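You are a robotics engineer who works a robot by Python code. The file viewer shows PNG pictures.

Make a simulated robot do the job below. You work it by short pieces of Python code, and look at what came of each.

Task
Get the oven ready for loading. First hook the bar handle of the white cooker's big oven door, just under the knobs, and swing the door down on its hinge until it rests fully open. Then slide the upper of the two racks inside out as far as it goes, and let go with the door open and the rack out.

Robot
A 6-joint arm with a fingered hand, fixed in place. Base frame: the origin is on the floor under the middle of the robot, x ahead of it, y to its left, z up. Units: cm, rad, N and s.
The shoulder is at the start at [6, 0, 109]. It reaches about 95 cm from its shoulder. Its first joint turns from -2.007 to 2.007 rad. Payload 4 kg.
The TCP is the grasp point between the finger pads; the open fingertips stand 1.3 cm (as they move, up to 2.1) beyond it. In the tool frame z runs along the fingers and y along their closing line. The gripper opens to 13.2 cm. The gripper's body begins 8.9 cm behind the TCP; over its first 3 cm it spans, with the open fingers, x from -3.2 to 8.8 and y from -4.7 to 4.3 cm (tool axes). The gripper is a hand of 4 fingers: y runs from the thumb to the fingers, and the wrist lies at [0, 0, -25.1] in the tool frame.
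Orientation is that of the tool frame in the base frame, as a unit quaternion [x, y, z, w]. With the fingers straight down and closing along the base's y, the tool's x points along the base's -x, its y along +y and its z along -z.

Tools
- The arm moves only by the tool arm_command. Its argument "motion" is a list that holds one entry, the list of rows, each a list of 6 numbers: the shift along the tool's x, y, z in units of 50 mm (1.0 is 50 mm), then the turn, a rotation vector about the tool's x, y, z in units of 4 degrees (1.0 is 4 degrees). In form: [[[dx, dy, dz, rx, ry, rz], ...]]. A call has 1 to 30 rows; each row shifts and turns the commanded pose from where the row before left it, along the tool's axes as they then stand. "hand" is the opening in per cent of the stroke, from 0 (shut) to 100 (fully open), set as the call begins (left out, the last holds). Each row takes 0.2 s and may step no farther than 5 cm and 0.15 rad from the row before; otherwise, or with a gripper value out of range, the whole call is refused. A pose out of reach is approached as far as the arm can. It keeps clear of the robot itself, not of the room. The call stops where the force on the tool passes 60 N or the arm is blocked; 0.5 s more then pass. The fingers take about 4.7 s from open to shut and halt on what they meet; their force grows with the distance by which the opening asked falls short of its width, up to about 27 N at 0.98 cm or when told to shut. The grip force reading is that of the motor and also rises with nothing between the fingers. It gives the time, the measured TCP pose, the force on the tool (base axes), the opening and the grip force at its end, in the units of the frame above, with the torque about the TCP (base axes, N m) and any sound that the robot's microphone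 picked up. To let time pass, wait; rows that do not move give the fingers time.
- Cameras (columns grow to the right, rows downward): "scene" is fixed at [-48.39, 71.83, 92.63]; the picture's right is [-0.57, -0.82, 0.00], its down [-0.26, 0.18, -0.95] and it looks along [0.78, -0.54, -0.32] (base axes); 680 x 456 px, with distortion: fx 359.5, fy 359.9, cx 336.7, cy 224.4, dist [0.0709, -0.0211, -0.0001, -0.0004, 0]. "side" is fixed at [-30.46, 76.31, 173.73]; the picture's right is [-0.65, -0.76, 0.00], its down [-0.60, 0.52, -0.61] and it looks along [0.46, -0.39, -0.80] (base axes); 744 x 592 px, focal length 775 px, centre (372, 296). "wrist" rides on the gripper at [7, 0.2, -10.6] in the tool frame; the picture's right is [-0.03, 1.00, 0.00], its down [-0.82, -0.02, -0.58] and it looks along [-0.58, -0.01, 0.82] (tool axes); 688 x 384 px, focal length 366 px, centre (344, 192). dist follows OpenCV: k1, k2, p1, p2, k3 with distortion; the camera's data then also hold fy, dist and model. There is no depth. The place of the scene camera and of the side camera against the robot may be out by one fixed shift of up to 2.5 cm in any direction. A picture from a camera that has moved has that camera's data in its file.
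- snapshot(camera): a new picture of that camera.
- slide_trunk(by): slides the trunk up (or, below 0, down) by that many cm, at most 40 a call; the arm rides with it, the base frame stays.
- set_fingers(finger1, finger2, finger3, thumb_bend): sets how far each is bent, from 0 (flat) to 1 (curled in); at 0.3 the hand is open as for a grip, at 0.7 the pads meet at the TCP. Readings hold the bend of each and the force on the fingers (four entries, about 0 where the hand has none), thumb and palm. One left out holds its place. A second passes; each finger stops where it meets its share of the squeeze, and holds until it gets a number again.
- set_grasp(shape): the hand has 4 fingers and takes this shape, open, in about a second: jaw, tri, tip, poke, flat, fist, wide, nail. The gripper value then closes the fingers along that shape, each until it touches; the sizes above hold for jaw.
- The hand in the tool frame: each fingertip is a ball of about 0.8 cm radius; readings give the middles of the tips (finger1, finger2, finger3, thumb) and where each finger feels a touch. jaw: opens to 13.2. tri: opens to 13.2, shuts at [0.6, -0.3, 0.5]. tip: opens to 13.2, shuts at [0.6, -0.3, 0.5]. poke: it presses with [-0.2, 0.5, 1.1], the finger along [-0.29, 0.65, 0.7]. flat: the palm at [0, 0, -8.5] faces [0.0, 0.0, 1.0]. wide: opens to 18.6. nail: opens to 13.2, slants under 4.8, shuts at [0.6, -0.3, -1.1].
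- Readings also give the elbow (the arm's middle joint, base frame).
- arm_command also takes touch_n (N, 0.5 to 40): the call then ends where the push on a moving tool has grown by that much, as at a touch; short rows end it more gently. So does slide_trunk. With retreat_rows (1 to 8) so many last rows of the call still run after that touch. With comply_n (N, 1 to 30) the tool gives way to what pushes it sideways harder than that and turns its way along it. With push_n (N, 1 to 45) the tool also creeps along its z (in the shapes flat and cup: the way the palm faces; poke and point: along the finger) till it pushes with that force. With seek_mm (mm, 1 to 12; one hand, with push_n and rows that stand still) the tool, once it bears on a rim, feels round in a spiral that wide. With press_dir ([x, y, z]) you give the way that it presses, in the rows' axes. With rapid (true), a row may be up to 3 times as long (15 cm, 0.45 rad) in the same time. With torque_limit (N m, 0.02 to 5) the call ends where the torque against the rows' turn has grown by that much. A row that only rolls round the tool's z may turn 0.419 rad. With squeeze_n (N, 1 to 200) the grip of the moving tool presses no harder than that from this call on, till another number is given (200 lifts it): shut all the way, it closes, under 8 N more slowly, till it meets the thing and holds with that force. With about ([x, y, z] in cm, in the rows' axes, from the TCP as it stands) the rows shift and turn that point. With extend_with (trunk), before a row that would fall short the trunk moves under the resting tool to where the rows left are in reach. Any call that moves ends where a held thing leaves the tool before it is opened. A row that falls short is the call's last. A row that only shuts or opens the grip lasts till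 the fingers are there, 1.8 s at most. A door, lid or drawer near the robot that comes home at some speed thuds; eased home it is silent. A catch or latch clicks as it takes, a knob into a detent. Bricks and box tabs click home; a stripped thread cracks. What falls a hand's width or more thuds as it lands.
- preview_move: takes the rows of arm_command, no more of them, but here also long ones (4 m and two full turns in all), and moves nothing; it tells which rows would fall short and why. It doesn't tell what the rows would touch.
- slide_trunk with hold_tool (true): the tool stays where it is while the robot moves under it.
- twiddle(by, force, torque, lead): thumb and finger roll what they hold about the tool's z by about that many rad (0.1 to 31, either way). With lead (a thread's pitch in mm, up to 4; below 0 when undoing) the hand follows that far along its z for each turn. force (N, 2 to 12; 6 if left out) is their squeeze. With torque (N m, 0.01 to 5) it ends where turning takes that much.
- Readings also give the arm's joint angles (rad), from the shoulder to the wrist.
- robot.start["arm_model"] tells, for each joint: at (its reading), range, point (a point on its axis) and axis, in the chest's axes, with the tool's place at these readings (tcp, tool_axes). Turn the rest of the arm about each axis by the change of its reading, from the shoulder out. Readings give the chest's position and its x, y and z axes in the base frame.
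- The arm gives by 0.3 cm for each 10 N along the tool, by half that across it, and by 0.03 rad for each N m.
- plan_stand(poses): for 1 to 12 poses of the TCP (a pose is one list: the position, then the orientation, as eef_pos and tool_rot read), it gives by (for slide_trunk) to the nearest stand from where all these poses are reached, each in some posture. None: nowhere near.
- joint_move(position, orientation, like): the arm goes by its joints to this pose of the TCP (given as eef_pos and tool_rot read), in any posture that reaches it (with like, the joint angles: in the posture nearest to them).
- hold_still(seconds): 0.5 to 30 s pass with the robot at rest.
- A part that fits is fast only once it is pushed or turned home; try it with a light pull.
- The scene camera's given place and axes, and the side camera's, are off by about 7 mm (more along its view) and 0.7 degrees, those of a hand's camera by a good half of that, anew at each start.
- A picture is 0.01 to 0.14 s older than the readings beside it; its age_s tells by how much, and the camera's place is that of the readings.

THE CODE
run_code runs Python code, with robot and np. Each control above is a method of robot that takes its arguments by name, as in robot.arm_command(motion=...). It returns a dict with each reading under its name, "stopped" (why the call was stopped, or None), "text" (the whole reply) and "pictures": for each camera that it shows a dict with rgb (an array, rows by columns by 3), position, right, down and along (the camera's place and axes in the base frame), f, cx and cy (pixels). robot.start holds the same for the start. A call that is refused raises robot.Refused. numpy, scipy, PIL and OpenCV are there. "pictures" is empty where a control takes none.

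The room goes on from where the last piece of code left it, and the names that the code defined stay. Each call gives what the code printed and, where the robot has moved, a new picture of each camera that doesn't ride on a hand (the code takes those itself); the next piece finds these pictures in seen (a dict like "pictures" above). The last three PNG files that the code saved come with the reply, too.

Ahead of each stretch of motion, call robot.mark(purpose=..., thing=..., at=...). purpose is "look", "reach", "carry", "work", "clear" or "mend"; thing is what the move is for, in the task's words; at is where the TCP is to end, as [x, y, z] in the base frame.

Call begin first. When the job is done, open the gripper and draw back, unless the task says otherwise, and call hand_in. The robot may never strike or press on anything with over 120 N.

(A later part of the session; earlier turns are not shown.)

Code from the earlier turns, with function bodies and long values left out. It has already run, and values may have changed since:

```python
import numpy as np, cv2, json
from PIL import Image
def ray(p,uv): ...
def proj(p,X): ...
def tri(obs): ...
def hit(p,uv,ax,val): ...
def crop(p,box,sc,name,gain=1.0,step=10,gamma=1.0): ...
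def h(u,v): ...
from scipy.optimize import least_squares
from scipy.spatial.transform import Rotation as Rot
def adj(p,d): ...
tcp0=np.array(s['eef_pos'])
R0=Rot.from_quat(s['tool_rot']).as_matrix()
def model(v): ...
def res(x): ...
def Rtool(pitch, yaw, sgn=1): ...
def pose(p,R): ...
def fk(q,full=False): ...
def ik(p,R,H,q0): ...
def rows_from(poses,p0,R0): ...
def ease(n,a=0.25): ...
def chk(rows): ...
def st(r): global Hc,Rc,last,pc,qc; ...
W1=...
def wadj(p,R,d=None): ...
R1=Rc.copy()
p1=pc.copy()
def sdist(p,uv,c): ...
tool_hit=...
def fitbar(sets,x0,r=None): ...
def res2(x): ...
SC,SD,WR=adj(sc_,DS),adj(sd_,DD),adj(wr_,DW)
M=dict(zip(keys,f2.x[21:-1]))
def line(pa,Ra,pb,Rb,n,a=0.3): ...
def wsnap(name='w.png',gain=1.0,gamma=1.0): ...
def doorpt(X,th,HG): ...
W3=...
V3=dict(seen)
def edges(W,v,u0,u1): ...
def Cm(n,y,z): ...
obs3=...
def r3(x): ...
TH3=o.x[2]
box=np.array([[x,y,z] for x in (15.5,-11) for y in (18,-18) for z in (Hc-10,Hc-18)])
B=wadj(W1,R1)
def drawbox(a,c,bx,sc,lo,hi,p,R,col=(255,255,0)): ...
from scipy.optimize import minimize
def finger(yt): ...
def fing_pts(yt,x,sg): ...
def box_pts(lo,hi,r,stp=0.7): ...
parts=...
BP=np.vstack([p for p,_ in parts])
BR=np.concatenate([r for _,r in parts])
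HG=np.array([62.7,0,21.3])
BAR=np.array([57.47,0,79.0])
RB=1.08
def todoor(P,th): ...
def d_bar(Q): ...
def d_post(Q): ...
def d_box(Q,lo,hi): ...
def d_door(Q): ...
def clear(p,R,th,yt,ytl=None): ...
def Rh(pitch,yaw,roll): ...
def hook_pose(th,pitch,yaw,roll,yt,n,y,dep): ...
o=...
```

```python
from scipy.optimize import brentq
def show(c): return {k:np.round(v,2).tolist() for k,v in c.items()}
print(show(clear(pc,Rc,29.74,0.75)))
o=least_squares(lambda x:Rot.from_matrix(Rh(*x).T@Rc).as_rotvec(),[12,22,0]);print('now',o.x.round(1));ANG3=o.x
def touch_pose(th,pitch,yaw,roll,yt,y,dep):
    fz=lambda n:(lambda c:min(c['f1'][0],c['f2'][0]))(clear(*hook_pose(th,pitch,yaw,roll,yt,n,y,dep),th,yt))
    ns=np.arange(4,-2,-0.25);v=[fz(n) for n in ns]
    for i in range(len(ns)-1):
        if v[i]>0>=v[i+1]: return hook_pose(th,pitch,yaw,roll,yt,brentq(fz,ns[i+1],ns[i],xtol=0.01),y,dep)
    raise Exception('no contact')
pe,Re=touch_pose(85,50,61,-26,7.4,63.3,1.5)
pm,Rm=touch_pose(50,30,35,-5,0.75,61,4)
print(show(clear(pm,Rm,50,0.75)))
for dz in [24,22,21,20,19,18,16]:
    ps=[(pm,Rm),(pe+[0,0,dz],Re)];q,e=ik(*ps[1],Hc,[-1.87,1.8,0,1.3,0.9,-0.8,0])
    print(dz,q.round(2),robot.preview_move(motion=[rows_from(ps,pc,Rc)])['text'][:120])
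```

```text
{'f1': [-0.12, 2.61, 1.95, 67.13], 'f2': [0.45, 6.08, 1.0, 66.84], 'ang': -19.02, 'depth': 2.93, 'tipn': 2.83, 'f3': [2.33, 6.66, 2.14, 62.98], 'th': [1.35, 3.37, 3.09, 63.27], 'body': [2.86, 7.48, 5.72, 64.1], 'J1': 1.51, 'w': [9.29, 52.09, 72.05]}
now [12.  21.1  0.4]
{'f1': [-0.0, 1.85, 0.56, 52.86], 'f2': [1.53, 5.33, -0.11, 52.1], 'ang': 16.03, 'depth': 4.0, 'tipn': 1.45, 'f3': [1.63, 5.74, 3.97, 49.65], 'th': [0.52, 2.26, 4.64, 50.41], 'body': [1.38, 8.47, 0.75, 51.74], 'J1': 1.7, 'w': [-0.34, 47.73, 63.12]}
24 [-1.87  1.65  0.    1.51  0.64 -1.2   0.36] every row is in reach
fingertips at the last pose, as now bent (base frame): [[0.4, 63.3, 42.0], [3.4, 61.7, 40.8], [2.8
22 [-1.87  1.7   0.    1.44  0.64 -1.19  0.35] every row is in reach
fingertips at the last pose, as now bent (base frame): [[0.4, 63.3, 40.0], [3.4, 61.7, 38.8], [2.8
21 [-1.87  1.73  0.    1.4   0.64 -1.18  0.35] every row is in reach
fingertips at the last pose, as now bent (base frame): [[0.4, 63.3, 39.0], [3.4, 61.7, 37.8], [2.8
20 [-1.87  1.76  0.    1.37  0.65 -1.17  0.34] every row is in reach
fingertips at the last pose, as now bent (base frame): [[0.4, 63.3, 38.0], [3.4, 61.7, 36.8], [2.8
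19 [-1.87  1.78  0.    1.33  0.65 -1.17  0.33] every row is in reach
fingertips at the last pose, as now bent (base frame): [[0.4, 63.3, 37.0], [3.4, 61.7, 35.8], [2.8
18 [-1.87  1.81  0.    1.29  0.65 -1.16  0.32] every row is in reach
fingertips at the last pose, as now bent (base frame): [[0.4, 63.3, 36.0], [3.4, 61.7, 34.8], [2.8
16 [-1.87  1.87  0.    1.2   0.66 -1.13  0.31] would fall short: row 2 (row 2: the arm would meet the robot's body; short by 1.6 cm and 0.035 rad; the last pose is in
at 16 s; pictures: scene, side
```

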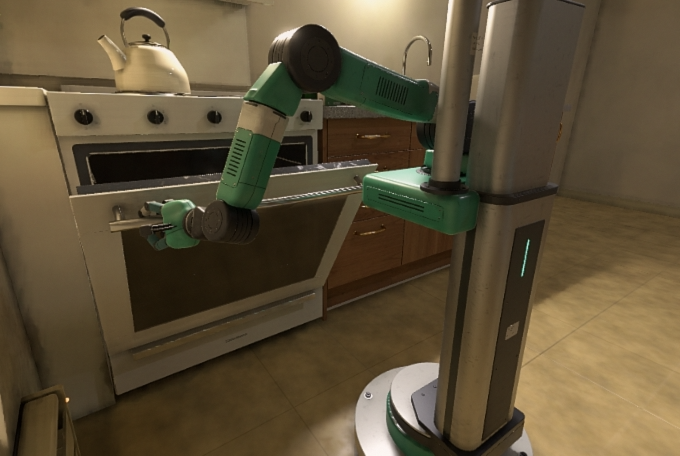

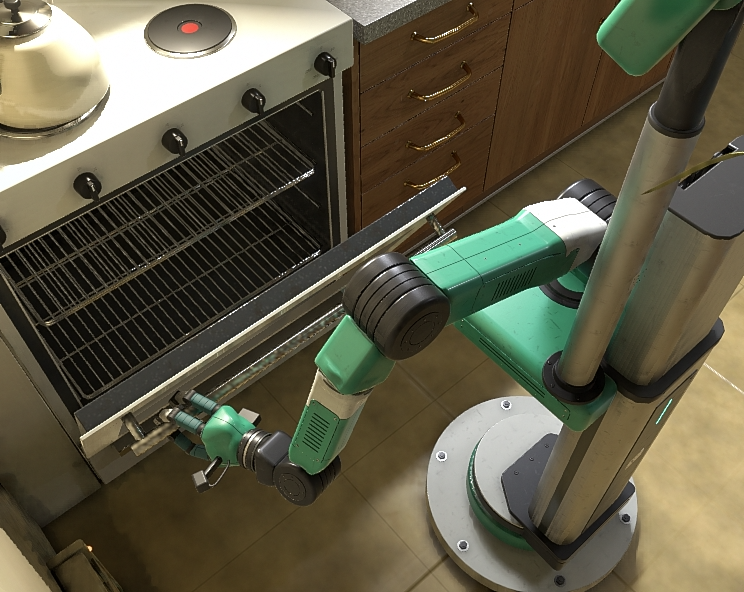

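```python
CT2=np.array([1.8,0.35,-1.85])
def seg2(t):
    th=29.74+(48-29.74)*t;a=ANG3+(np.array([26,35,-3])-ANG3)*t;R=Rh(*a)
    C=np.array([1.8,0.95,-2.25])*(1-t)+CT2*t
    return th,doorpt([BAR[0],61.95+0.05*t,BAR[2]],th,HG)-R@C,R
print(seg2(0)[1],pc)
def brief(c): return 'f1 %s f2 %s low %.1f body %s ang %.0f dep %.1f J1 %.2f wz %.1f'%(c['f1'][:3].round(1),c['f2'][:3].round(1),min(c['f3'].min(),c['th'].min()),c['body'].round(1),c['ang'],c['depth'],c['J1'],c['w'][2])
for t in np.linspace(0,1,5):
    th,p,R=seg2(t);print(round(th,1),brief(clear(p,R,th,0.75)))
th,p,R=seg2(1);tp=todoor(p+R@[-1.8,0.75,0.5],th);print(tp)
def seg3(t,yt):
    th=48+17*t;a=np.array([26,35,-3])+(np.array([52,60,-22])-[26,35,-3])*t
    dep=1.7+(79-tp[2]-1.7)*(1-t)**1.0
    return (th,)+touch_pose(th,*a,yt,tp[1]+(63.2-tp[1])*t,dep)
for t in np.linspace(0,1,9):
    yt=0.75+6.65*t;th,p,R=seg3(t,yt);print(round(th,1),p.round(1),brief(clear(p,R,th,yt)))
```

```text
[32.01988189 61.08567483 67.29307789] [32.2  61.12 67.17]
29.7 f1 [-0.1  2.6  2. ] f2 [0.4 6.1 1.1] low 1.1 body [ 3.1  7.7  5.9 64.2] ang -24 dep 2.7 J1 1.51 wz 72.2
34.3 f1 [-0.1  2.5  2. ] f2 [0.7 6.  1. ] low 0.9 body [ 2.7  8.1  4.8 61.9] ang -16 dep 3.0 J1 1.57 wz 70.6
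38.9 f1 [-0.1  2.4  1.9] f2 [0.9 5.9 0.9] low 0.7 body [ 2.4  8.4  3.6 59.3] ang -8 dep 3.2 J1 1.62 wz 68.7
43.4 f1 [-0.1  2.4  1.4] f2 [1.1 5.8 0.5] low 0.5 body [ 2.   8.8  2.5 56.3] ang 1 dep 3.5 J1 1.66 wz 66.4
48.0 f1 [-0.2  2.3  0.9] f2 [1.3 5.7 0.1] low 0.3 body [ 1.6  9.1  1.4 53. ] ang 17 dep 3.7 J1 1.70 wz 63.7
[59.13075945 60.42014714 75.34097786]
48.0 [18.6 61.6 54.8] f1 [-0.   2.3  0.7] f2 [ 1.5  5.7 -0.1] low 0.3 body [ 1.6  9.   1.2 53.2] ang 16 dep 3.7 J1 1.69 wz 63.8
50.1 [17.  61.8 52.9] f1 [-0.   1.9  0.4] f2 [ 1.7  5.3 -0.3] low 0.7 body [ 1.4  9.3  0.9 51.5] ang 13 dep 3.4 J1 1.71 wz 62.5
52.2 [15.3 61.9 50.9] f1 [-0.   1.6  0.2] f2 [ 1.9  4.9 -0.5] low 1.6 body [ 1.3  9.6  0.7 49.7] ang 38 dep 3.2 J1 1.72 wz 61.1
54.4 [13.5 62.  48.8] f1 [-0.   1.3  0.2] f2 [ 1.9  4.5 -0.4] low 2.6 body [ 1.2  9.9  0.8 47.7] ang 40 dep 2.9 J1 1.73 wz 59.3
56.5 [11.8 62.  46.6] f1 [-0.   1.   0.5] f2 [ 1.6  4.1 -0.1] low 3.0 body [ 1.  10.2  1.  45.5] ang -37 dep 2.7 J1 1.74 wz 57.2
58.6 [10.  62.1 44.1] f1 [-0.   0.9  0.9] f2 [1.1 3.7 0.5] low 3.4 body [ 0.7 10.4  1.3 43.1] ang -31 dep 2.4 J1 1.75 wz 54.9
60.8 [ 8.2 62.1 41.6] f1 [-0.   0.8  1.4] f2 [0.6 3.2 1.1] low 4.1 body [ 0.5 10.7  1.9 40.4] ang -38 dep 2.2 J1 1.76 wz 52.2
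62.9 [ 6.5 62.2 39. ] f1 [0.1 0.8 1.8] f2 [-0.   2.8  1.7] low 4.7 body [ 0.7 10.9  2.5 37.7] ang -36 dep 1.9 J1 1.78 wz 49.3
65.0 [ 5.2 62.2 37. ] f1 [0.9 0.8 1.4] f2 [-0.   2.4  1.5] low 4.9 body [ 0.6 11.2  2.6 35.5] ang -37 dep 1.7 J1 1.78 wz 46.9
at 16 s; pictures: none, as the robot has not moved
```

```python
from scipy.interpolate import CubicSpline
A2=np.array([14,33,4.])
def seg2(t):
    th=29.74+(48-29.74)*t;a=ANG3+(A2-ANG3)*t;R=Rh(*a)
    C=np.array([1.8,0.95,-2.25])*(1-t)+np.array([1.8,0.3,-1.85])*t
    return th,doorpt([BAR[0],61.95+0.05*t,BAR[2]],th,HG)-R@C,R
for t in np.linspace(0,1,4):
    th,p,R=seg2(t);print(round(th,1),brief(clear(p,R,th,0.75)))
tp=todoor(p+R@[-1.8,0.75,0.5],th)
K0=np.r_[A2,tp[0]-BAR[0],tp[1],79-tp[2]]
pe,Re=touch_pose(65,56,60,-22,7.4,63.2,1.6);te=todoor(pe+Re@[-1.8,7.4,0.5],65)
K3=np.r_[56,60,-22,te[0]-BAR[0],63.2,1.6];SCL=np.array([10,10,10,1,1,1])
def bez(x,t):
    K1=K0+(K3-K0)/3+x[:6]*SCL;K2=K0+2*(K3-K0)/3+x[6:12]*SCL
    return (1-t)**3*K0+3*t*(1-t)**2*K1+3*t*t*(1-t)*K2+t**3*K3
def seg3(x,t):
    k=bez(x,t);th=48+17*t;yt=0.75+6.65*t;return (th,yt)+hook_pose(th,*k[:3],yt,*k[3:])
def cost(x):
    r=list(0.12*x)
    for t in np.linspace(0.08,0.92,11):
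        th,yt,p,R=seg3(x,t);c=clear(p,R,th,yt)
        r.append(2*min(c['f1'][0],c['f2'][0]))
        r+=list(2*np.minimum(0,np.r_[c['f1'][1:3],c['f2'][1:3],c['body'][:3],c['f3'][:3]+0.4,c['th'][:3]+0.4,c['depth']-0.8]-0.8))
    return np.array(r)
o3=least_squares(cost,np.zeros(12),diff_step=None,max_nfev=25);print(o3.x.round(2))
for t in np.linspace(0,1,11):
    th,yt,p,R=seg3(o3.x,t);print(round(th,1),bez(o3.x,t)[:3].round(0),p.round(1),brief(clear(p,R,th,yt)))
```

```text
29.7 f1 [-0.1  2.6  2. ] f2 [0.4 6.1 1.1] low 1.1 body [ 3.1  7.7  5.9 64.2] ang -24 dep 2.7 J1 1.51 wz 72.2
35.8 f1 [-0.1  2.5  1.9] f2 [0.6 6.  1. ] low 0.8 body [ 2.7  8.1  4.9 60.6] ang -16 dep 3.0 J1 1.59 wz 68.7
41.9 f1 [-0.1  2.4  1.8] f2 [0.8 5.9 1. ] low 0.5 body [ 2.3  8.6  3.9 56.4] ang -7 dep 3.2 J1 1.67 wz 64.6
48.0 f1 [-0.   2.3  1.4] f2 [1.  5.8 0.7] low 0.3 body [ 1.9  8.9  2.9 51.8] ang 1 dep 3.4 J1 1.73 wz 60.1
[-0.69 -0.27  1.28 -0.19 -0.07  0.61 -0.38 -0.18  1.37 -0.4  -0.81  1.64]
48.0 [14. 33.  4.] [18.7 61.5 55. ] f1 [-0.   2.3  1.4] f2 [1.  5.8 0.7] low 0.3 body [ 1.9  8.9  2.9 51.8] ang 1 dep 3.4 J1 1.73 wz 60.1
49.7 [16. 35.  5.] [17.4 61.8 53.1] f1 [-0.   2.1  1.3] f2 [1.  5.6 0.8] low 0.8 body [ 1.7  9.   2.8 50.1] ang 4 dep 3.4 J1 1.75 wz 59.0
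51.4 [19. 37.  5.] [16.1 62.  51.3] f1 [0.  1.9 1.2] f2 [0.8 5.4 0.8] low 1.6 body [ 1.5  9.1  2.8 48.5] ang -43 dep 3.4 J1 1.76 wz 57.9
53.1 [23. 40.  4.] [14.7 62.2 49.4] f1 [0.  1.7 1.1] f2 [0.6 5.2 0.9] low 2.5 body [ 1.3  9.3  2.8 47. ] ang -39 dep 3.4 J1 1.77 wz 56.9
54.8 [27. 42.  3.] [13.3 62.3 47.6] f1 [0.  1.6 1.1] f2 [0.5 5.  0.9] low 3.5 body [ 1.2  9.5  2.8 45.5] ang -36 dep 3.4 J1 1.77 wz 56.0
56.5 [31. 45.  1.] [11.9 62.4 45.8] f1 [-0.   1.4  1.1] f2 [0.3 4.8 1.1] low 4.3 body [ 1.   9.7  2.8 44. ] ang -34 dep 3.3 J1 1.78 wz 55.0
58.2 [36. 48. -2.] [10.5 62.4 44. ] f1 [-0.   1.2  1.2] f2 [0.2 4.5 1.2] low 4.5 body [ 0.9 10.   2.7 42.5] ang -34 dep 3.2 J1 1.78 wz 53.9
59.9 [40. 51. -6.] [ 9.  62.3 42.3] f1 [-0.   1.   1.2] f2 [0.1 4.1 1.4] low 4.6 body [ 0.8 10.2  2.5 41. ] ang -35 dep 3.0 J1 1.78 wz 52.7
61.6 [ 45.  54. -10.] [ 7.5 62.3 40.6] f1 [0.1 0.9 1.3] f2 [0.  3.6 1.5] low 4.8 body [ 0.8 10.6  2.4 39.4] ang -39 dep 2.6 J1 1.78 wz 51.2
63.3 [ 51.  57. -16.] [ 6.1 62.2 38.9] f1 [0.4 0.8 1.4] f2 [0.  3.1 1.6] low 4.9 body [ 0.8 10.9  2.4 37.7] ang -31 dep 2.2 J1 1.78 wz 49.6
65.0 [ 56.  60. -22.] [ 4.6 62.2 37.2] f1 [0.9 0.9 1.4] f2 [-0.   2.4  1.7] low 5.1 body [ 0.8 11.2  2.5 35.9] ang -13 dep 1.6 J1 1.78 wz 47.6
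at 16 s; pictures: none, as the robot has not moved
```

```python
ps=[seg2(t)[1:] for t in ease(13,0.3)]
rows=rows_from(ps,pc,Rc);print(chk(rows));t1=robot.preview_move(motion=[rows])['text'];print(t1)
robot.mark(purpose='work',thing='oven door by its bar handle',at=[float(v) for v in ps[-1][0]])
if t1.startswith('every'):
    st(robot.arm_command(motion=[rows],comply_n=12))
    print('planned',ps[-1][0].round(2),Rot.from_matrix(ps[-1][1]).as_quat().round(3))
    W4=wsnap();S4=dict(last)
```

```text
(13, np.float64(1.89), np.float64(0.023))
every row is in reach
fingertips at the last pose, as now bent (base frame): [[18.3, 63.2, 56.1], [20.1, 60.2, 55.3], [19.8, 60.3, 54.0], [17.8, 63.2, 54.7]]
t: 19.2
eef_pos: [19.01, 61.52, 54.84]
tool_rot: [0.433, 0.643, 0.583, 0.243]
ft_force: [3.3, 1.5, -0.3]
wrist_torque: [-0.02, -0.23, -0.04]
gripper_width: 0.82
grasp_force: 27.1
shape: jaw
bend: [0.76, 0.72, 0.71, 0.66]
finger forces: [0.1, 0.1, 0.1, 0.0, 5.6, 0.1]
fingertips: [[1.73, -0.38, -0.1], [-1.83, 0.29, 0.35], [-1.77, -0.58, 0.35], [1.8, -1.18, 0.25]]
touch: [-, -, -, [1.93, -1.72, -1.71]]
joint angles: [-1.73, 1.433, 0.0, 1.515, 1.19, -1.292, 0.012]
elbow: [-0.26, 38.54, 88.6]
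joints allow a turn about the tool's z of: [2.967, -2.967]
trunk travel left (down, up): [-57.7, 41.3]
chest position: [0.04, 0.13, 86.96]
chest axes: [[1.0, 0.0, -0.0003], [0.0, 1.0, -0.0007], [0.0003, 0.0007, 1.0]]
planned [18.66 61.52 55.  ] [0.433 0.643 0.584 0.239]
at 19 s; pictures: scene, side, w.png
```

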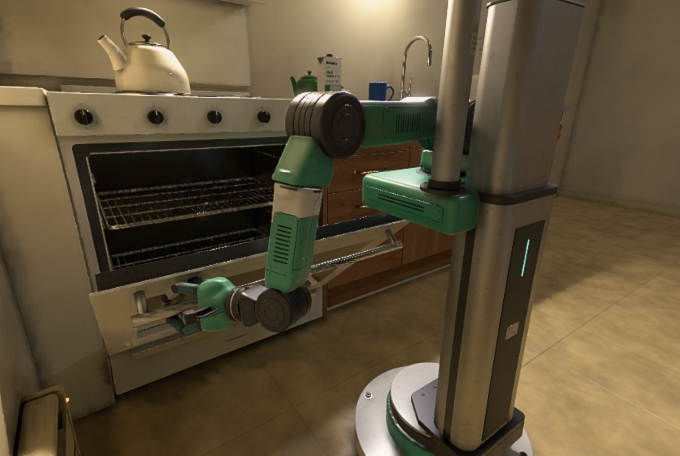

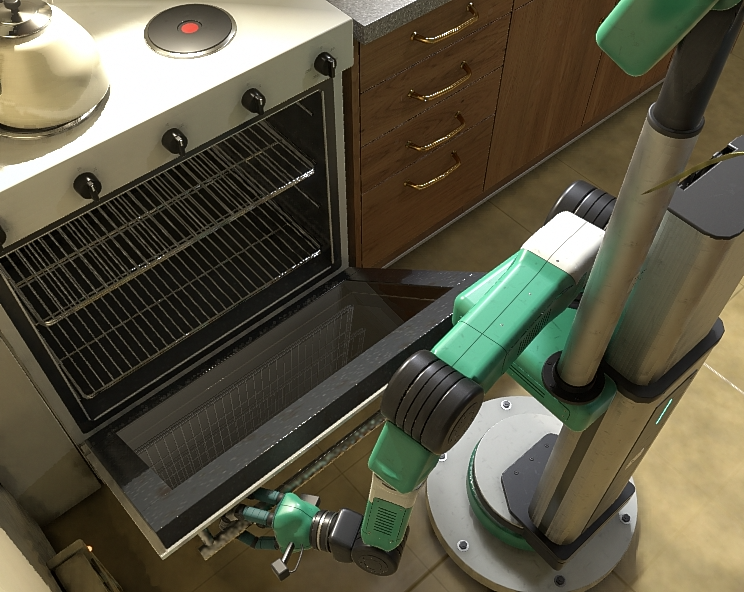

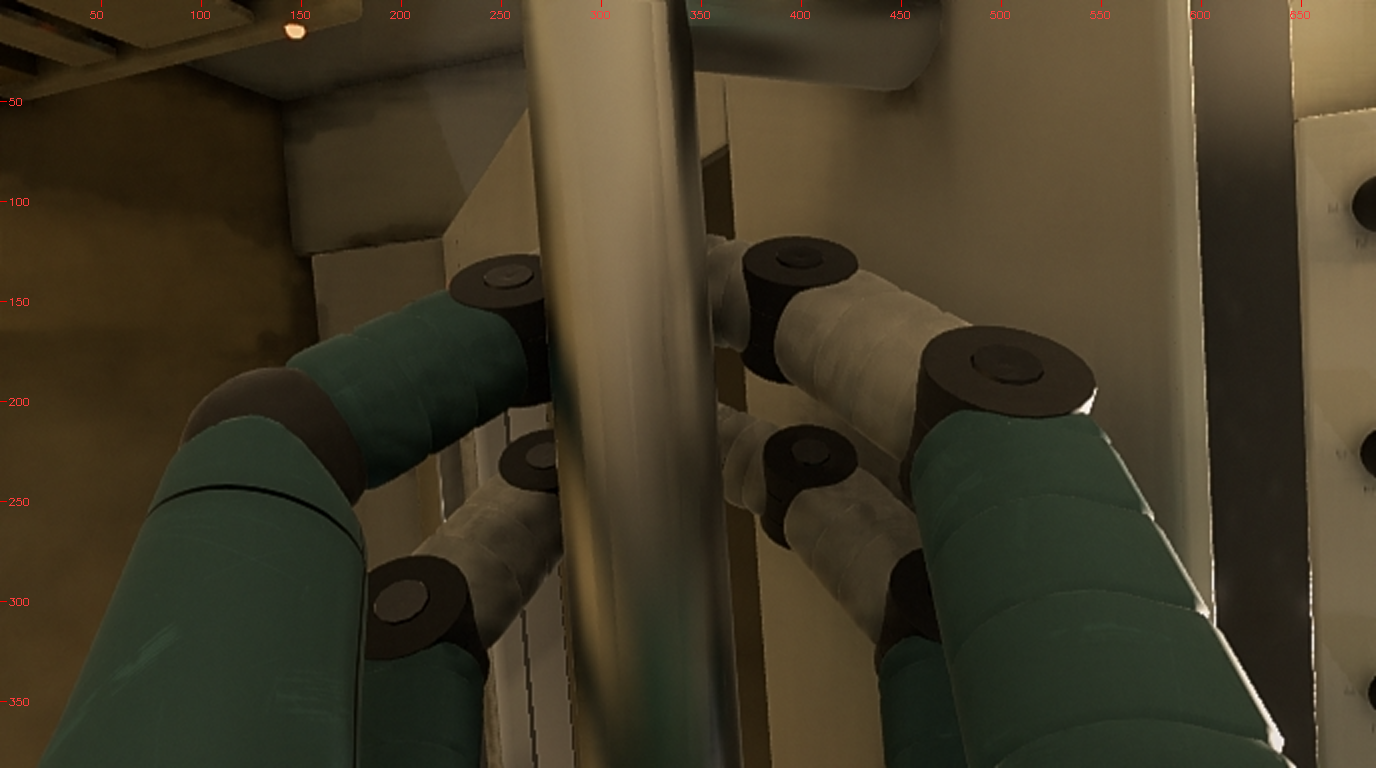

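```python
V4=dict(seen)
st(robot.hold_still(seconds=0.6))
W4=wsnap();p4,R4=pc.copy(),Rc.copy()
L4=[h(525,20),h(533,170),h(554,400),h(570,700)];R4_=[h(692,30),h(701,190),h(717,400),h(738,700)]
print(fitbar([(W4,L4,R4_)],[16,55],1.08))
b=fitbar([(W4,L4,R4_)],[16,55],1.08)[0];print(np.linalg.norm(b-HG[[0,2]]),np.linalg.norm(BAR-HG))
crop(seen['scene'],(80,270,200,400),8,'a.png',gain=1.8)
crop(seen['side'],(130,490,260,580),8,'b.png',gain=1.2)
```

```text
t: 19.8
eef_pos: [19.0, 61.51, 54.84]
tool_rot: [0.432, 0.644, 0.583, 0.243]
ft_force: [3.2, 2.2, -0.5]
mean force: [3.82, 2.21, -0.51]
wrist_torque: [0.0, -0.19, -0.11]
gripper_width: 0.82
grasp_force: 27.2
shape: jaw
bend: [0.76, 0.72, 0.71, 0.66]
finger forces: [0.1, 0.0, 0.0, 0.0, 5.6, 0.0]
fingertips: [[1.73, -0.38, -0.1], [-1.83, 0.29, 0.35], [-1.77, -0.58, 0.35], [1.82, -1.15, 0.44]]
touch: [-, -, -, [1.94, -1.72, -1.71]]
joint angles: [-1.73, 1.433, 0.0, 1.515, 1.19, -1.292, 0.012]
elbow: [-0.26, 38.54, 88.6]
trunk travel left (down, up): [-57.7, 41.3]
chest position: [0.04, 0.13, 86.97]
chest axes: [[1.0, 0.0, -0.0003], [0.0, 1.0, -0.0006], [0.0003, 0.0006, 1.0]]
(array([15.73, 55.11]), array([-0.05,  0.  , -0.03,  0.07,  0.02, -0.01, -0.  , -0.01]))
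57.87311120028022 57.93654200933984
at 20 s; pictures: scene, side, w.png, a.png, b.png
```

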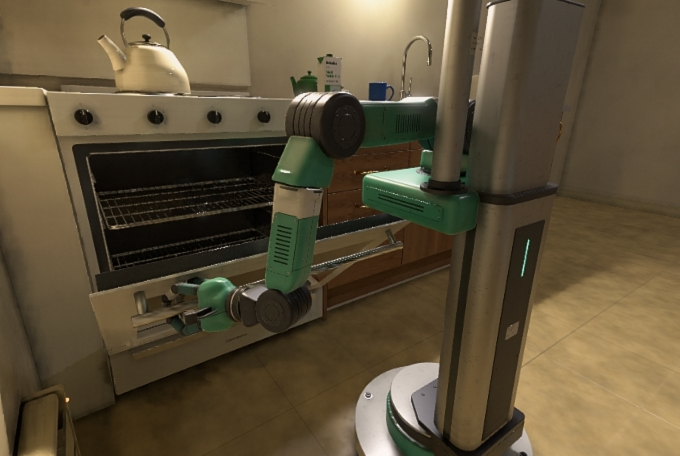

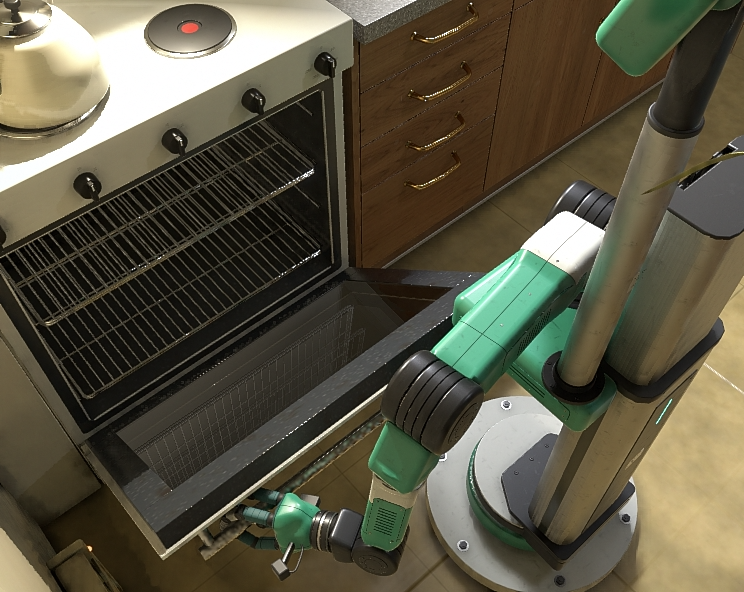

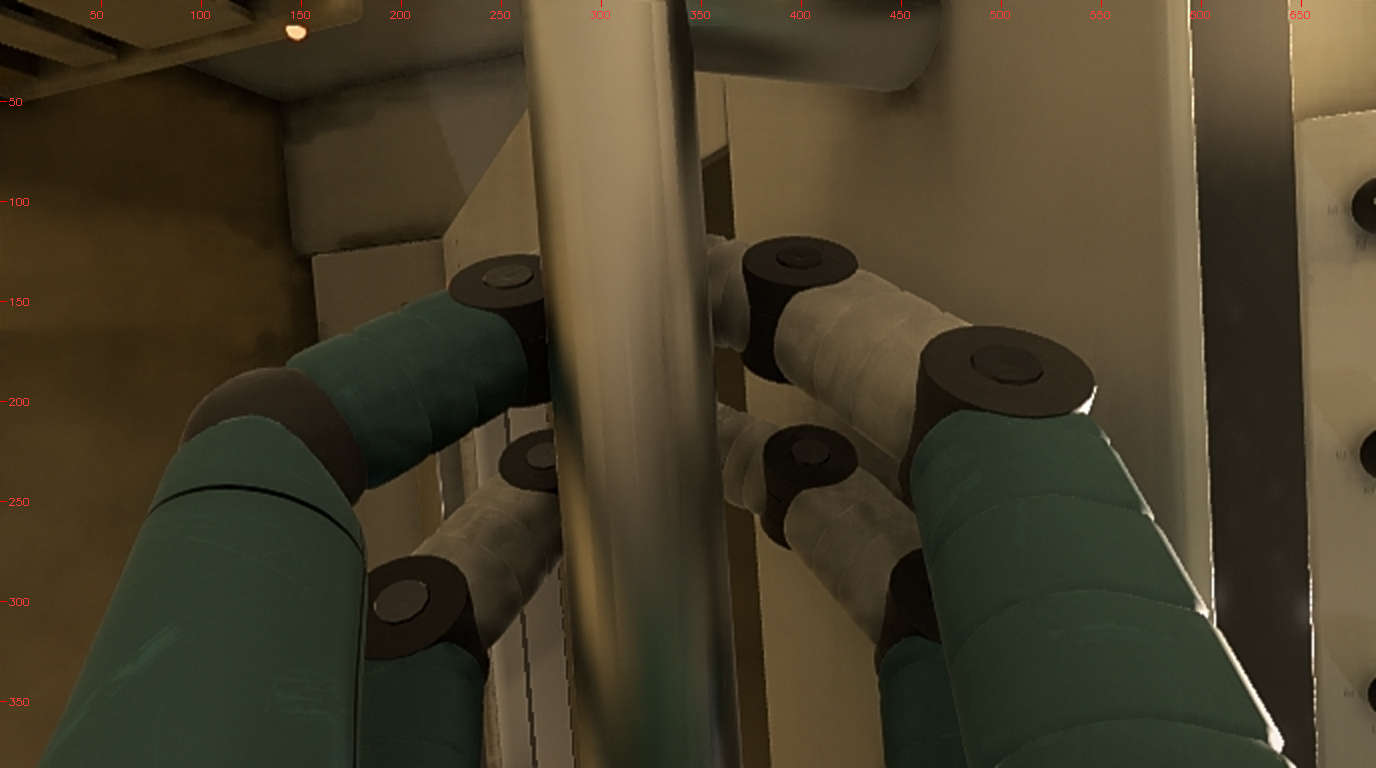

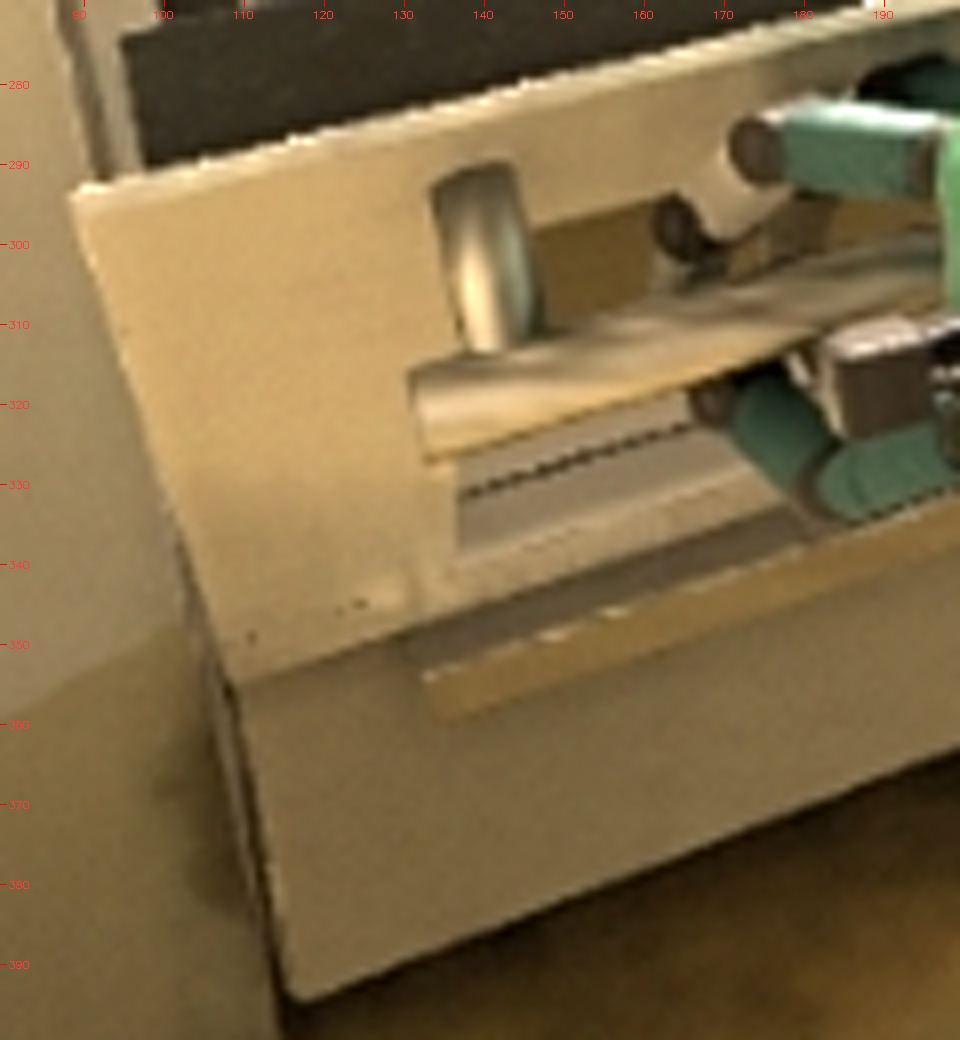

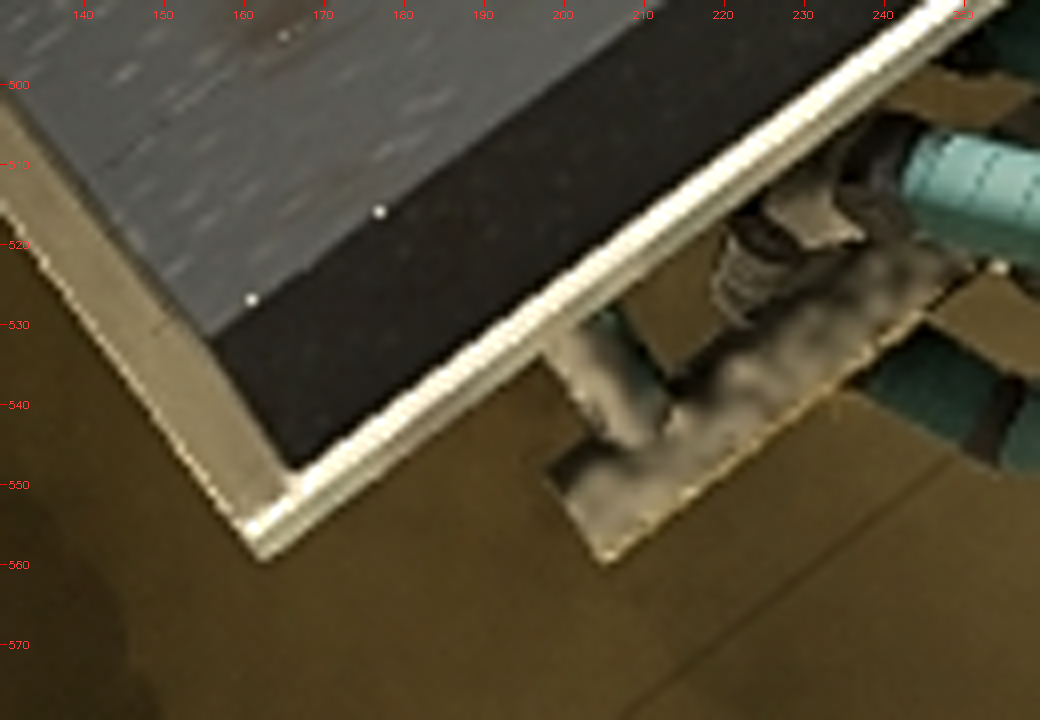

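```python
ts=ease(25,0.1)
ps=[seg3(o3.x,t)[2:] for t in ts]
rows=rows_from(ps,pc,Rc);print(chk(rows));t1=robot.preview_move(motion=[rows])['text'];print(t1)
robot.mark(purpose='work',thing='oven door by its bar handle',at=[float(v) for v in ps[-1][0]])
if t1.startswith('every'):
    st(robot.arm_command(motion=[rows],hand=100,comply_n=15))
    print('planned',ps[-1][0].round(2),Rot.from_matrix(ps[-1][1]).as_quat().round(3))
    W5=wsnap(gain=1.3);S5=dict(last)
```

```text
(25, np.float64(1.0), np.float64(0.034))
every row is in reach
fingertips at the last pose, as now bent (base frame): [[2.6, 62.9, 38.1], [5.8, 61.7, 36.8], [5.3, 61.5, 36.1], [2.2, 63.2, 37.2]]
t: 25.4
eef_pos: [4.12, 62.38, 37.51]
tool_rot: [0.34, 0.769, 0.538, -0.062]
ft_force: [-0.8, 0.2, -4.1]
wrist_torque: [0.01, 0.0, -0.02]
gripper_width: 13.11
grasp_force: 0.0
shape: jaw
bend: [0.3, 0.3, 0.3, 0.31]
finger forces: [4.2, 0.1, 0.0, 0.0, 0.1, 0.1]
fingertips: [[1.84, 7.47, 0.56], [-1.79, 7.34, 0.49], [-1.8, -7.42, 0.49], [1.73, -7.39, 0.47]]
touch: [[1.91, 7.79, -1.81], -, -, -]
joint angles: [-1.78, 1.709, 0.0, 1.45, 0.506, -1.157, 0.543]
elbow: [-2.08, 37.26, 77.95]
joints allow a turn about the tool's z of: [2.443, -3.491]
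trunk travel left (down, up): [-57.7, 41.3]
chest position: [0.02, 0.1, 86.97]
chest axes: [[1.0, 0.0, 0.0], [0.0, 1.0, -0.0003], [0.0, 0.0003, 1.0]]
planned [ 4.61 62.22 37.22] [ 0.342  0.768  0.538 -0.057]
at 25 s; pictures: scene, side, w.png
```

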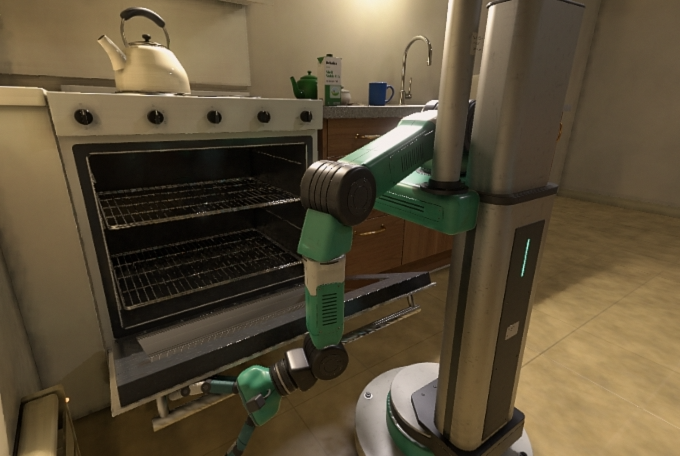

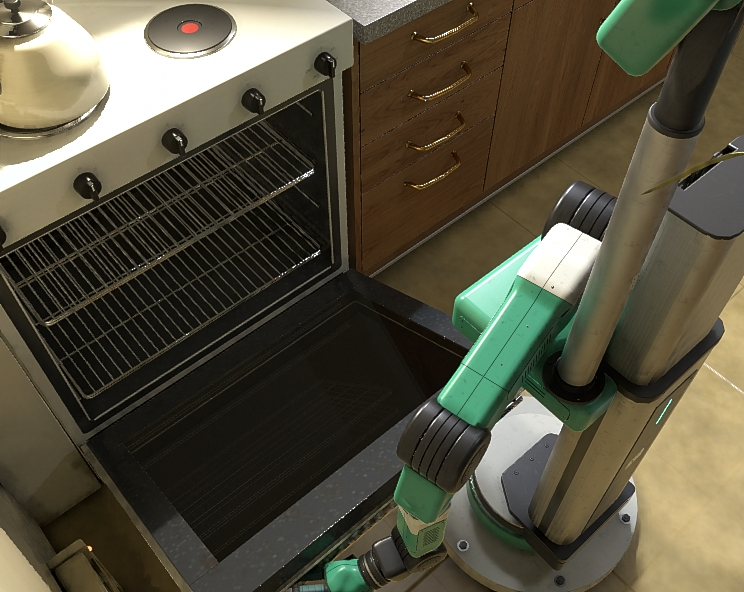

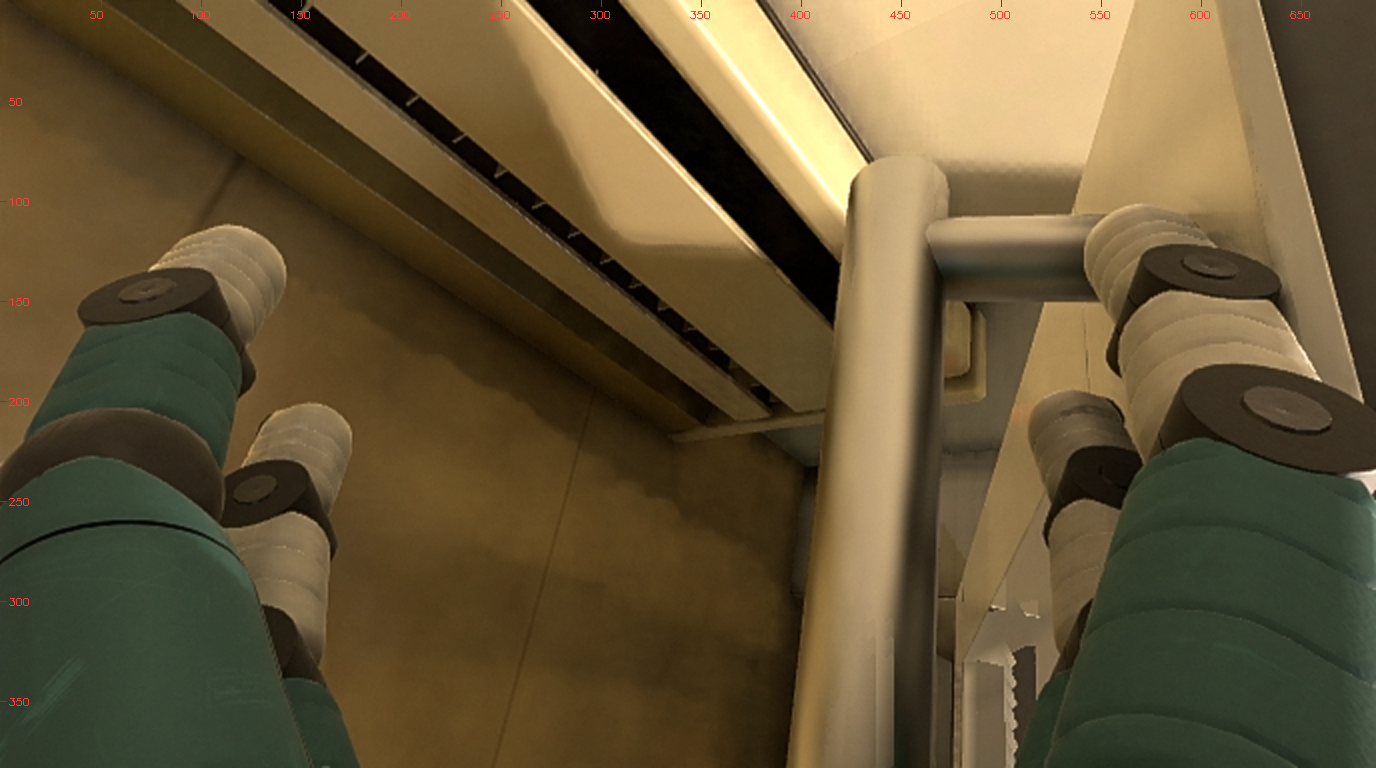

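```python
V5=dict(seen);p5,R5=pc.copy(),Rc.copy()
L5=[h(843,240),h(825,400),h(793,700)];R5_=[h(946,320),h(943,450),h(938,700)]
b=fitbar([(W5,L5,R5_)],[8,40],1.08);print(b);b=b[0]
def ang(b): return np.degrees(np.arctan2(HG[0]-b[0],b[1]-HG[2])-np.arctan2(HG[0]-BAR[0],BAR[2]-HG[2]))
TH5=ang(b);print(TH5,np.linalg.norm(b-HG[[0,2]]))
print(brief(clear(pc,Rc,TH5,7.4)))
print('contact in door frame',todoor(pc+Rc@[1.91,7.79,-1.81],TH5).round(2),'tips',todoor(pc+np.array(last['fingertips'])@Rc.T,TH5).round(2))
o=least_squares(lambda x:Rot.from_matrix(Rh(*x).T@Rc).as_rotvec(),[56,60,-22]);print('now',o.x.round(1));ANG5=o.x
def rest_pose(th,pitch,yaw,roll,y,dep,yt=7.4):
    fz=lambda n:(lambda c:min(c['f1'][2],c['f2'][2]))(clear(*hook_pose(th,pitch,yaw,roll,yt,n,y,dep),th,yt))
    return hook_pose(th,pitch,yaw,roll,yt,brentq(fz,0.5,4.4,xtol=0.01),y,dep)
for a,dep in [((50,61,-26),1.5),((36,61,-22),1.5),((30,61,-22),1.8),((40,62,-30),2.0),((35,62,-30),2.0),((45,62,-35),2.2)]:
    p,R=rest_pose(85,*a,63.2,dep);print(a,dep,brief(clear(p,R,85,7.4)),todoor(p+np.array(last['fingertips'])[:2]@R.T,85).round(1).tolist(),(p+np.array(last['fingertips'])[2:]@R.T)[:,2].round(1))
for th in [TH5,70,75,80,85,90]: print(th,'H min',21.3+47.2/np.tan(np.radians(th))+3.8/np.sin(np.radians(th))+18)
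```

```text
(array([ 7.36, 39.7 ]), array([-0.03,  0.  ,  0.03,  0.01, -0.  , -0.01]))
66.42933844886797 58.3187414130312
f1 [ 2.5  1.2 -0.2] f2 [1.6 2.  0.2] low 4.5 body [ 1.  11.4  0.9 36.2] ang -12 dep 1.0 J1 1.78 wz 47.9
contact in door frame [62.29 63.16 82.14] tips [[61.33 65.13 81.18]
 [60.8  63.39 78.03]
 [46.7  60.57 81.36]
 [47.15 62.17 84.48]]
now [ 56.8  60.4 -22.6]
(50, 61, -26) 1.5 f1 [1.8 1.  0. ] f2 [0.9 2.3 0.9] low 4.6 body [ 0.6 11.4  0.7 16. ] ang -2 dep 1.5 J1 1.87 wz 27.1 [[60.8, 64.9, 80.6], [59.9, 63.2, 77.5]] [10.5 11.7]
(36, 61, -22) 1.5 f1 [ 2.1  1.  -0. ] f2 [1.1 2.3 0.3] low 4.2 body [ 0.3 11.3  1.2 15.4] ang -43 dep 1.5 J1 1.89 wz 24.9 [[61.2, 64.9, 80.7], [60.7, 63.2, 77.5]] [10.3 11. ]
(30, 61, -22) 1.8 f1 [ 2.1  0.8 -0. ] f2 [0.8 2.4 0. ] low 3.5 body [-0.4 11.1  1.3 15.2] ang -45 dep 1.8 J1 1.88 wz 23.9 [[61.3, 64.9, 80.4], [61.2, 63.2, 77.2]] [10.4 10.7]
(40, 62, -30) 2.0 f1 [ 1.9  0.9 -0. ] f2 [0.7 2.5 0.1] low 2.9 body [-1.  11.3  0.7 15.7] ang -42 dep 2.0 J1 1.85 wz 25.4 [[61.1, 64.7, 80.3], [60.9, 63.2, 77.0]] [10.4 10.8]
(35, 62, -30) 2.0 f1 [1.8 0.9 0.2] f2 [ 0.5  2.5 -0. ] low 2.7 body [-1.3 11.2  0.9 15.5] ang -42 dep 2.0 J1 1.85 wz 24.4 [[61.0, 64.7, 80.3], [61.1, 63.2, 77.0]] [10.4 10.5]
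(45, 62, -35) 2.2 f1 [ 1.8  0.9 -0. ] f2 [0.7 2.6 0.1] low 2.4 body [-1.3 11.3  0.2 16.1] ang -40 dep 2.2 J1 1.83 wz 26.1 [[61.1, 64.7, 80.1], [60.9, 63.2, 76.8]] [10.5 10.9]
66.42933844886797 H min 64.03829990670307
70 H min 60.52327059277322
75 H min 55.8812513683073
80 H min 51.48125461460538
85 H min 47.24398030108833
90 H min 43.10000000000001
at 25 s; pictures: none, as the robot has not moved
```

```python
AE=np.array([52,61.5,-23.5])
pe,Re=rest_pose(80,*AE,63.1,1.25);print(brief(clear(pe,Re,80,7.4)))
for th in [85,90]:
    dz=doorpt(BAR,th,HG)[2]-doorpt(BAR,80,HG)[2];print(th,brief(clear(pe+[0,0,dz],Re,th,7.4)))
robot.mark(purpose='work',thing='oven door by its bar handle',at=[float(v) for v in pe])
st(robot.slide_trunk(by=-14,hold_tool=True))
ok=last['stopped'] is None and np.linalg.norm(pc-p5)<0.8 and last['finger forces'][0]+last['finger forces'][1]>1
if ok:
    ps=[rest_pose(TH5+(80-TH5)*t,*(ANG5+(AE-ANG5)*t),63.3-0.2*t,1.05+0.2*t) for t in ease(16,0.3)]
    rows=rows_from(ps,pc,Rc);print(chk(rows));t1=robot.preview_move(motion=[rows])['text'];print(t1)
    if t1.startswith('every'):
        st(robot.arm_command(motion=[rows]))
        print('planned',ps[-1][0].round(2),Rot.from_matrix(ps[-1][1]).as_quat().round(3))
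W6=wsnap(gain=1.3);S6=dict(last)
```

```text
f1 [ 2.1  1.2 -0. ] f2 [1.  2.3 0.8] low 4.9 body [ 0.9 11.6  0.9 21.5] ang -2 dep 1.3 J1 1.86 wz 32.6
85 f1 [ 2.   0.9 -0.4] f2 [1.  2.5 0.7] low 4.7 body [ 0.7 11.3  0.3 16.4] ang 2 dep 1.7 J1 1.86 wz 27.6
90 f1 [ 2.1  0.9 -0.7] f2 [1.  2.5 0.7] low 4.9 body [ 1.  11.3 -0.1 11.4] ang 32 dep 1.7 J1 1.86 wz 22.5
t: 28.0
eef_pos: [4.19, 62.28, 37.35]
tool_rot: [0.341, 0.769, 0.537, -0.063]
ft_force: [-2.0, -0.4, -6.7]
wrist_torque: [-0.04, -0.04, 0.07]
gripper_width: 13.1
grasp_force: 0.0
shape: jaw
bend: [0.3, 0.3, 0.3, 0.31]
finger forces: [6.1, 0.0, 0.0, 0.0, 0.0, 0.0]
fingertips: [[1.8, 7.45, 0.56], [-1.79, 7.34, 0.49], [-1.8, -7.42, 0.49], [1.73, -7.39, 0.47]]
touch: [[1.85, 7.78, -1.87], -, -, -]
joint angles: [-1.78, 1.349, 0.0, 1.836, 0.501, -1.18, 0.557]
elbow: [-2.17, 37.64, 78.29]
trunk travel left (down, up): [-43.7, 55.3]
chest position: [0.06, 0.12, 73.06]
chest axes: [[1.0, 0.0, 0.0], [0.0, 1.0, -0.0004], [0.0, 0.0004, 1.0]]
(16, np.float64(1.21), np.float64(0.008))
every row is in reach
fingertips at the last pose, as now bent (base frame): [[3.8, 64.7, 30.1], [6.7, 63.0, 28.7], [-0.8, 60.3, 16.2], [-3.7, 61.9, 17.6]]
t: 31.6
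eef_pos: [1.33, 62.11, 23.36]
tool_rot: [0.305, 0.769, 0.56, -0.03]
ft_force: [-1.5, 0.1, -2.9]
wrist_torque: [0.01, -0.02, -0.01]
gripper_width: 13.11
grasp_force: 0.1
shape: jaw
bend: [0.29, 0.3, 0.3, 0.31]
finger forces: [2.5, 0.0, 0.0, 0.0, 0.1, 0.1]
fingertips: [[1.82, 7.54, 0.48], [-1.79, 7.34, 0.49], [-1.8, -7.42, 0.49], [1.73, -7.39, 0.47]]
touch: [[1.94, 7.92, -1.9], -, -, -]
joint angles: [-1.864, 1.749, 0.0, 1.384, 0.62, -1.185, 0.424]
elbow: [-5.12, 36.3, 62.39]
joints allow a turn about the tool's z of: [2.443, -3.316]
trunk travel left (down, up): [-43.7, 55.3]
chest position: [0.06, 0.1, 73.07]
chest axes: [[1.0, 0.0, 0.0], [0.0, 1.0, -0.0001], [0.0, 0.0001, 1.0]]
planned [ 1.3  62.04 23.2 ] [ 0.306  0.771  0.558 -0.031]
at 32 s; pictures: scene, side, w.png
```

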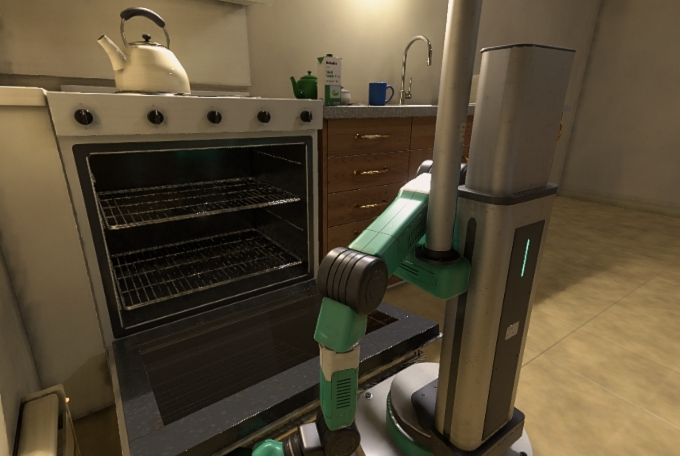

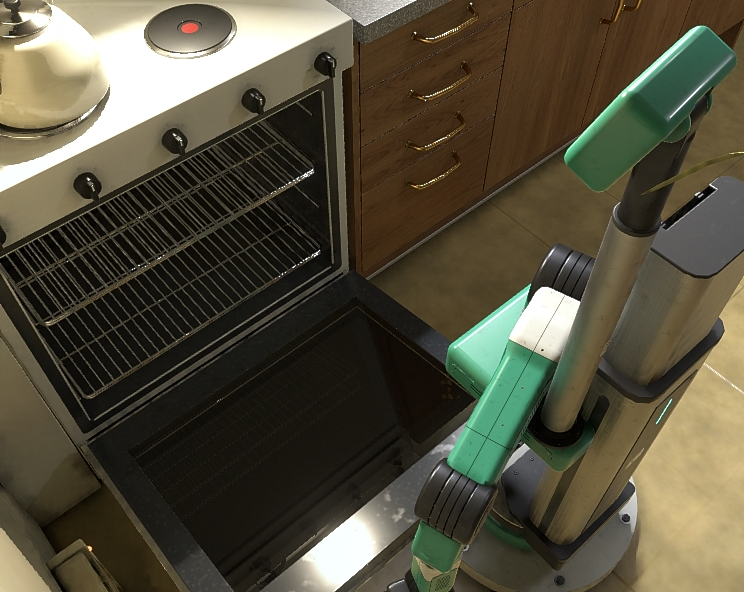

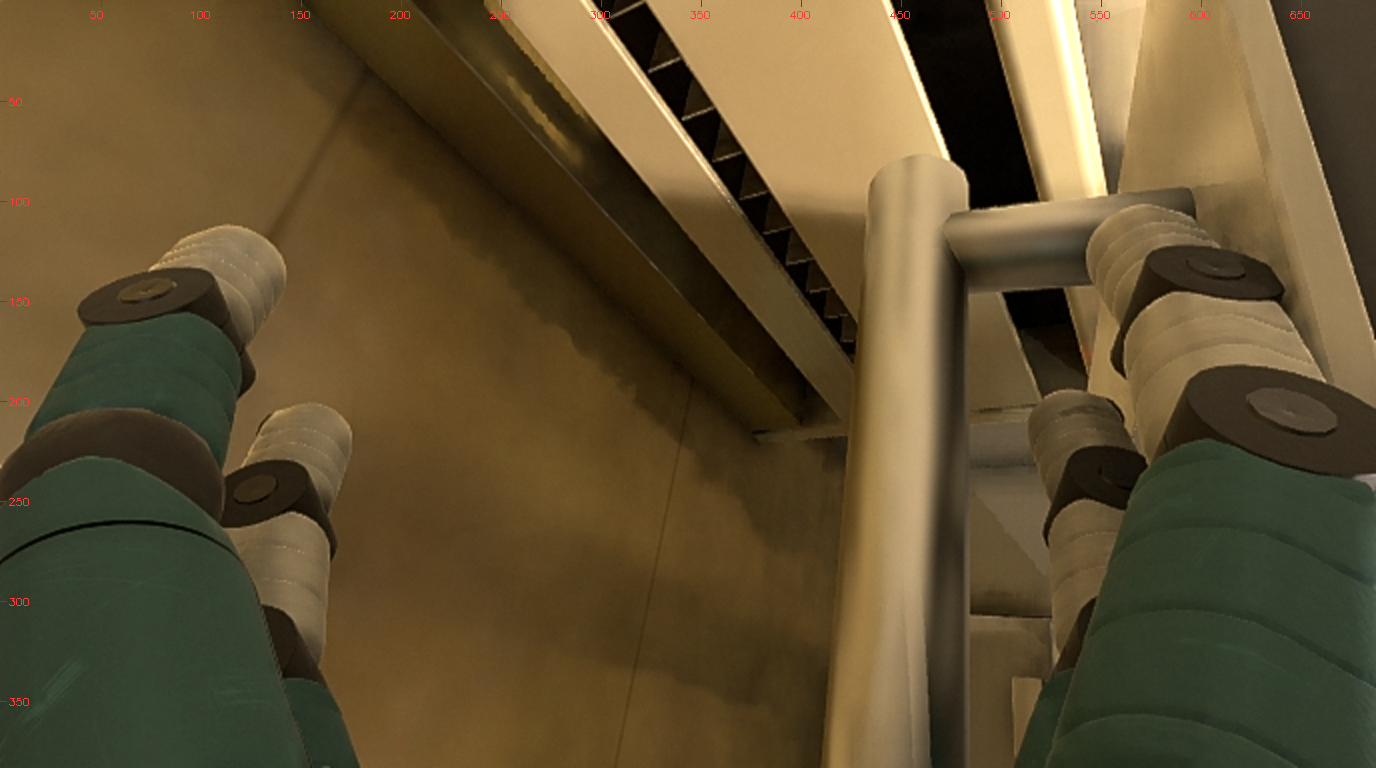

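```python
V6=dict(seen);p6,R6=pc.copy(),Rc.copy()
robot.mark(purpose='work',thing='oven door by its bar handle',at=[float(v) for v in pc-[0,0,11.3]])
st(robot.slide_trunk(by=-11.3,touch_n=7))
W7=wsnap(gain=1.3);S7=dict(last);p7,R7=pc.copy(),Rc.copy()
```

```text
t: 38.8
eef_pos: [1.32, 62.07, 12.83]
tool_rot: [0.303, 0.77, 0.562, -0.026]
ft_force: [0.4, -1.3, 3.1]
wrist_torque: [-0.1, -0.09, -0.01]
gripper_width: 13.11
grasp_force: 0.1
shape: jaw
bend: [0.3, 0.29, 0.3, 0.28]
finger forces: [0.0, 4.3, 0.0, 0.1, 0.1, 0.0]
fingertips: [[1.74, 7.39, 0.42], [-1.88, 7.55, 0.41], [-1.8, -7.42, 0.49], [1.85, -7.51, 0.49]]
touch: [-, [-2.11, 5.75, -3.11], -, -]
joint angles: [-1.868, 1.735, 0.0, 1.4, 0.627, -1.187, 0.415]
elbow: [-5.03, 36.32, 52.1]
trunk travel left (down, up): [-32.9, 66.1]
chest position: [0.01, 0.12, 62.15]
chest axes: [[1.0, 0.0, 0.0], [0.0, 1.0, 0.0003], [0.0, -0.0003, 1.0]]
stopped: the force on the tool changed by as much as was asked; the commanded pose is now the measured one
at 39 s; pictures: scene, side, w.png
```

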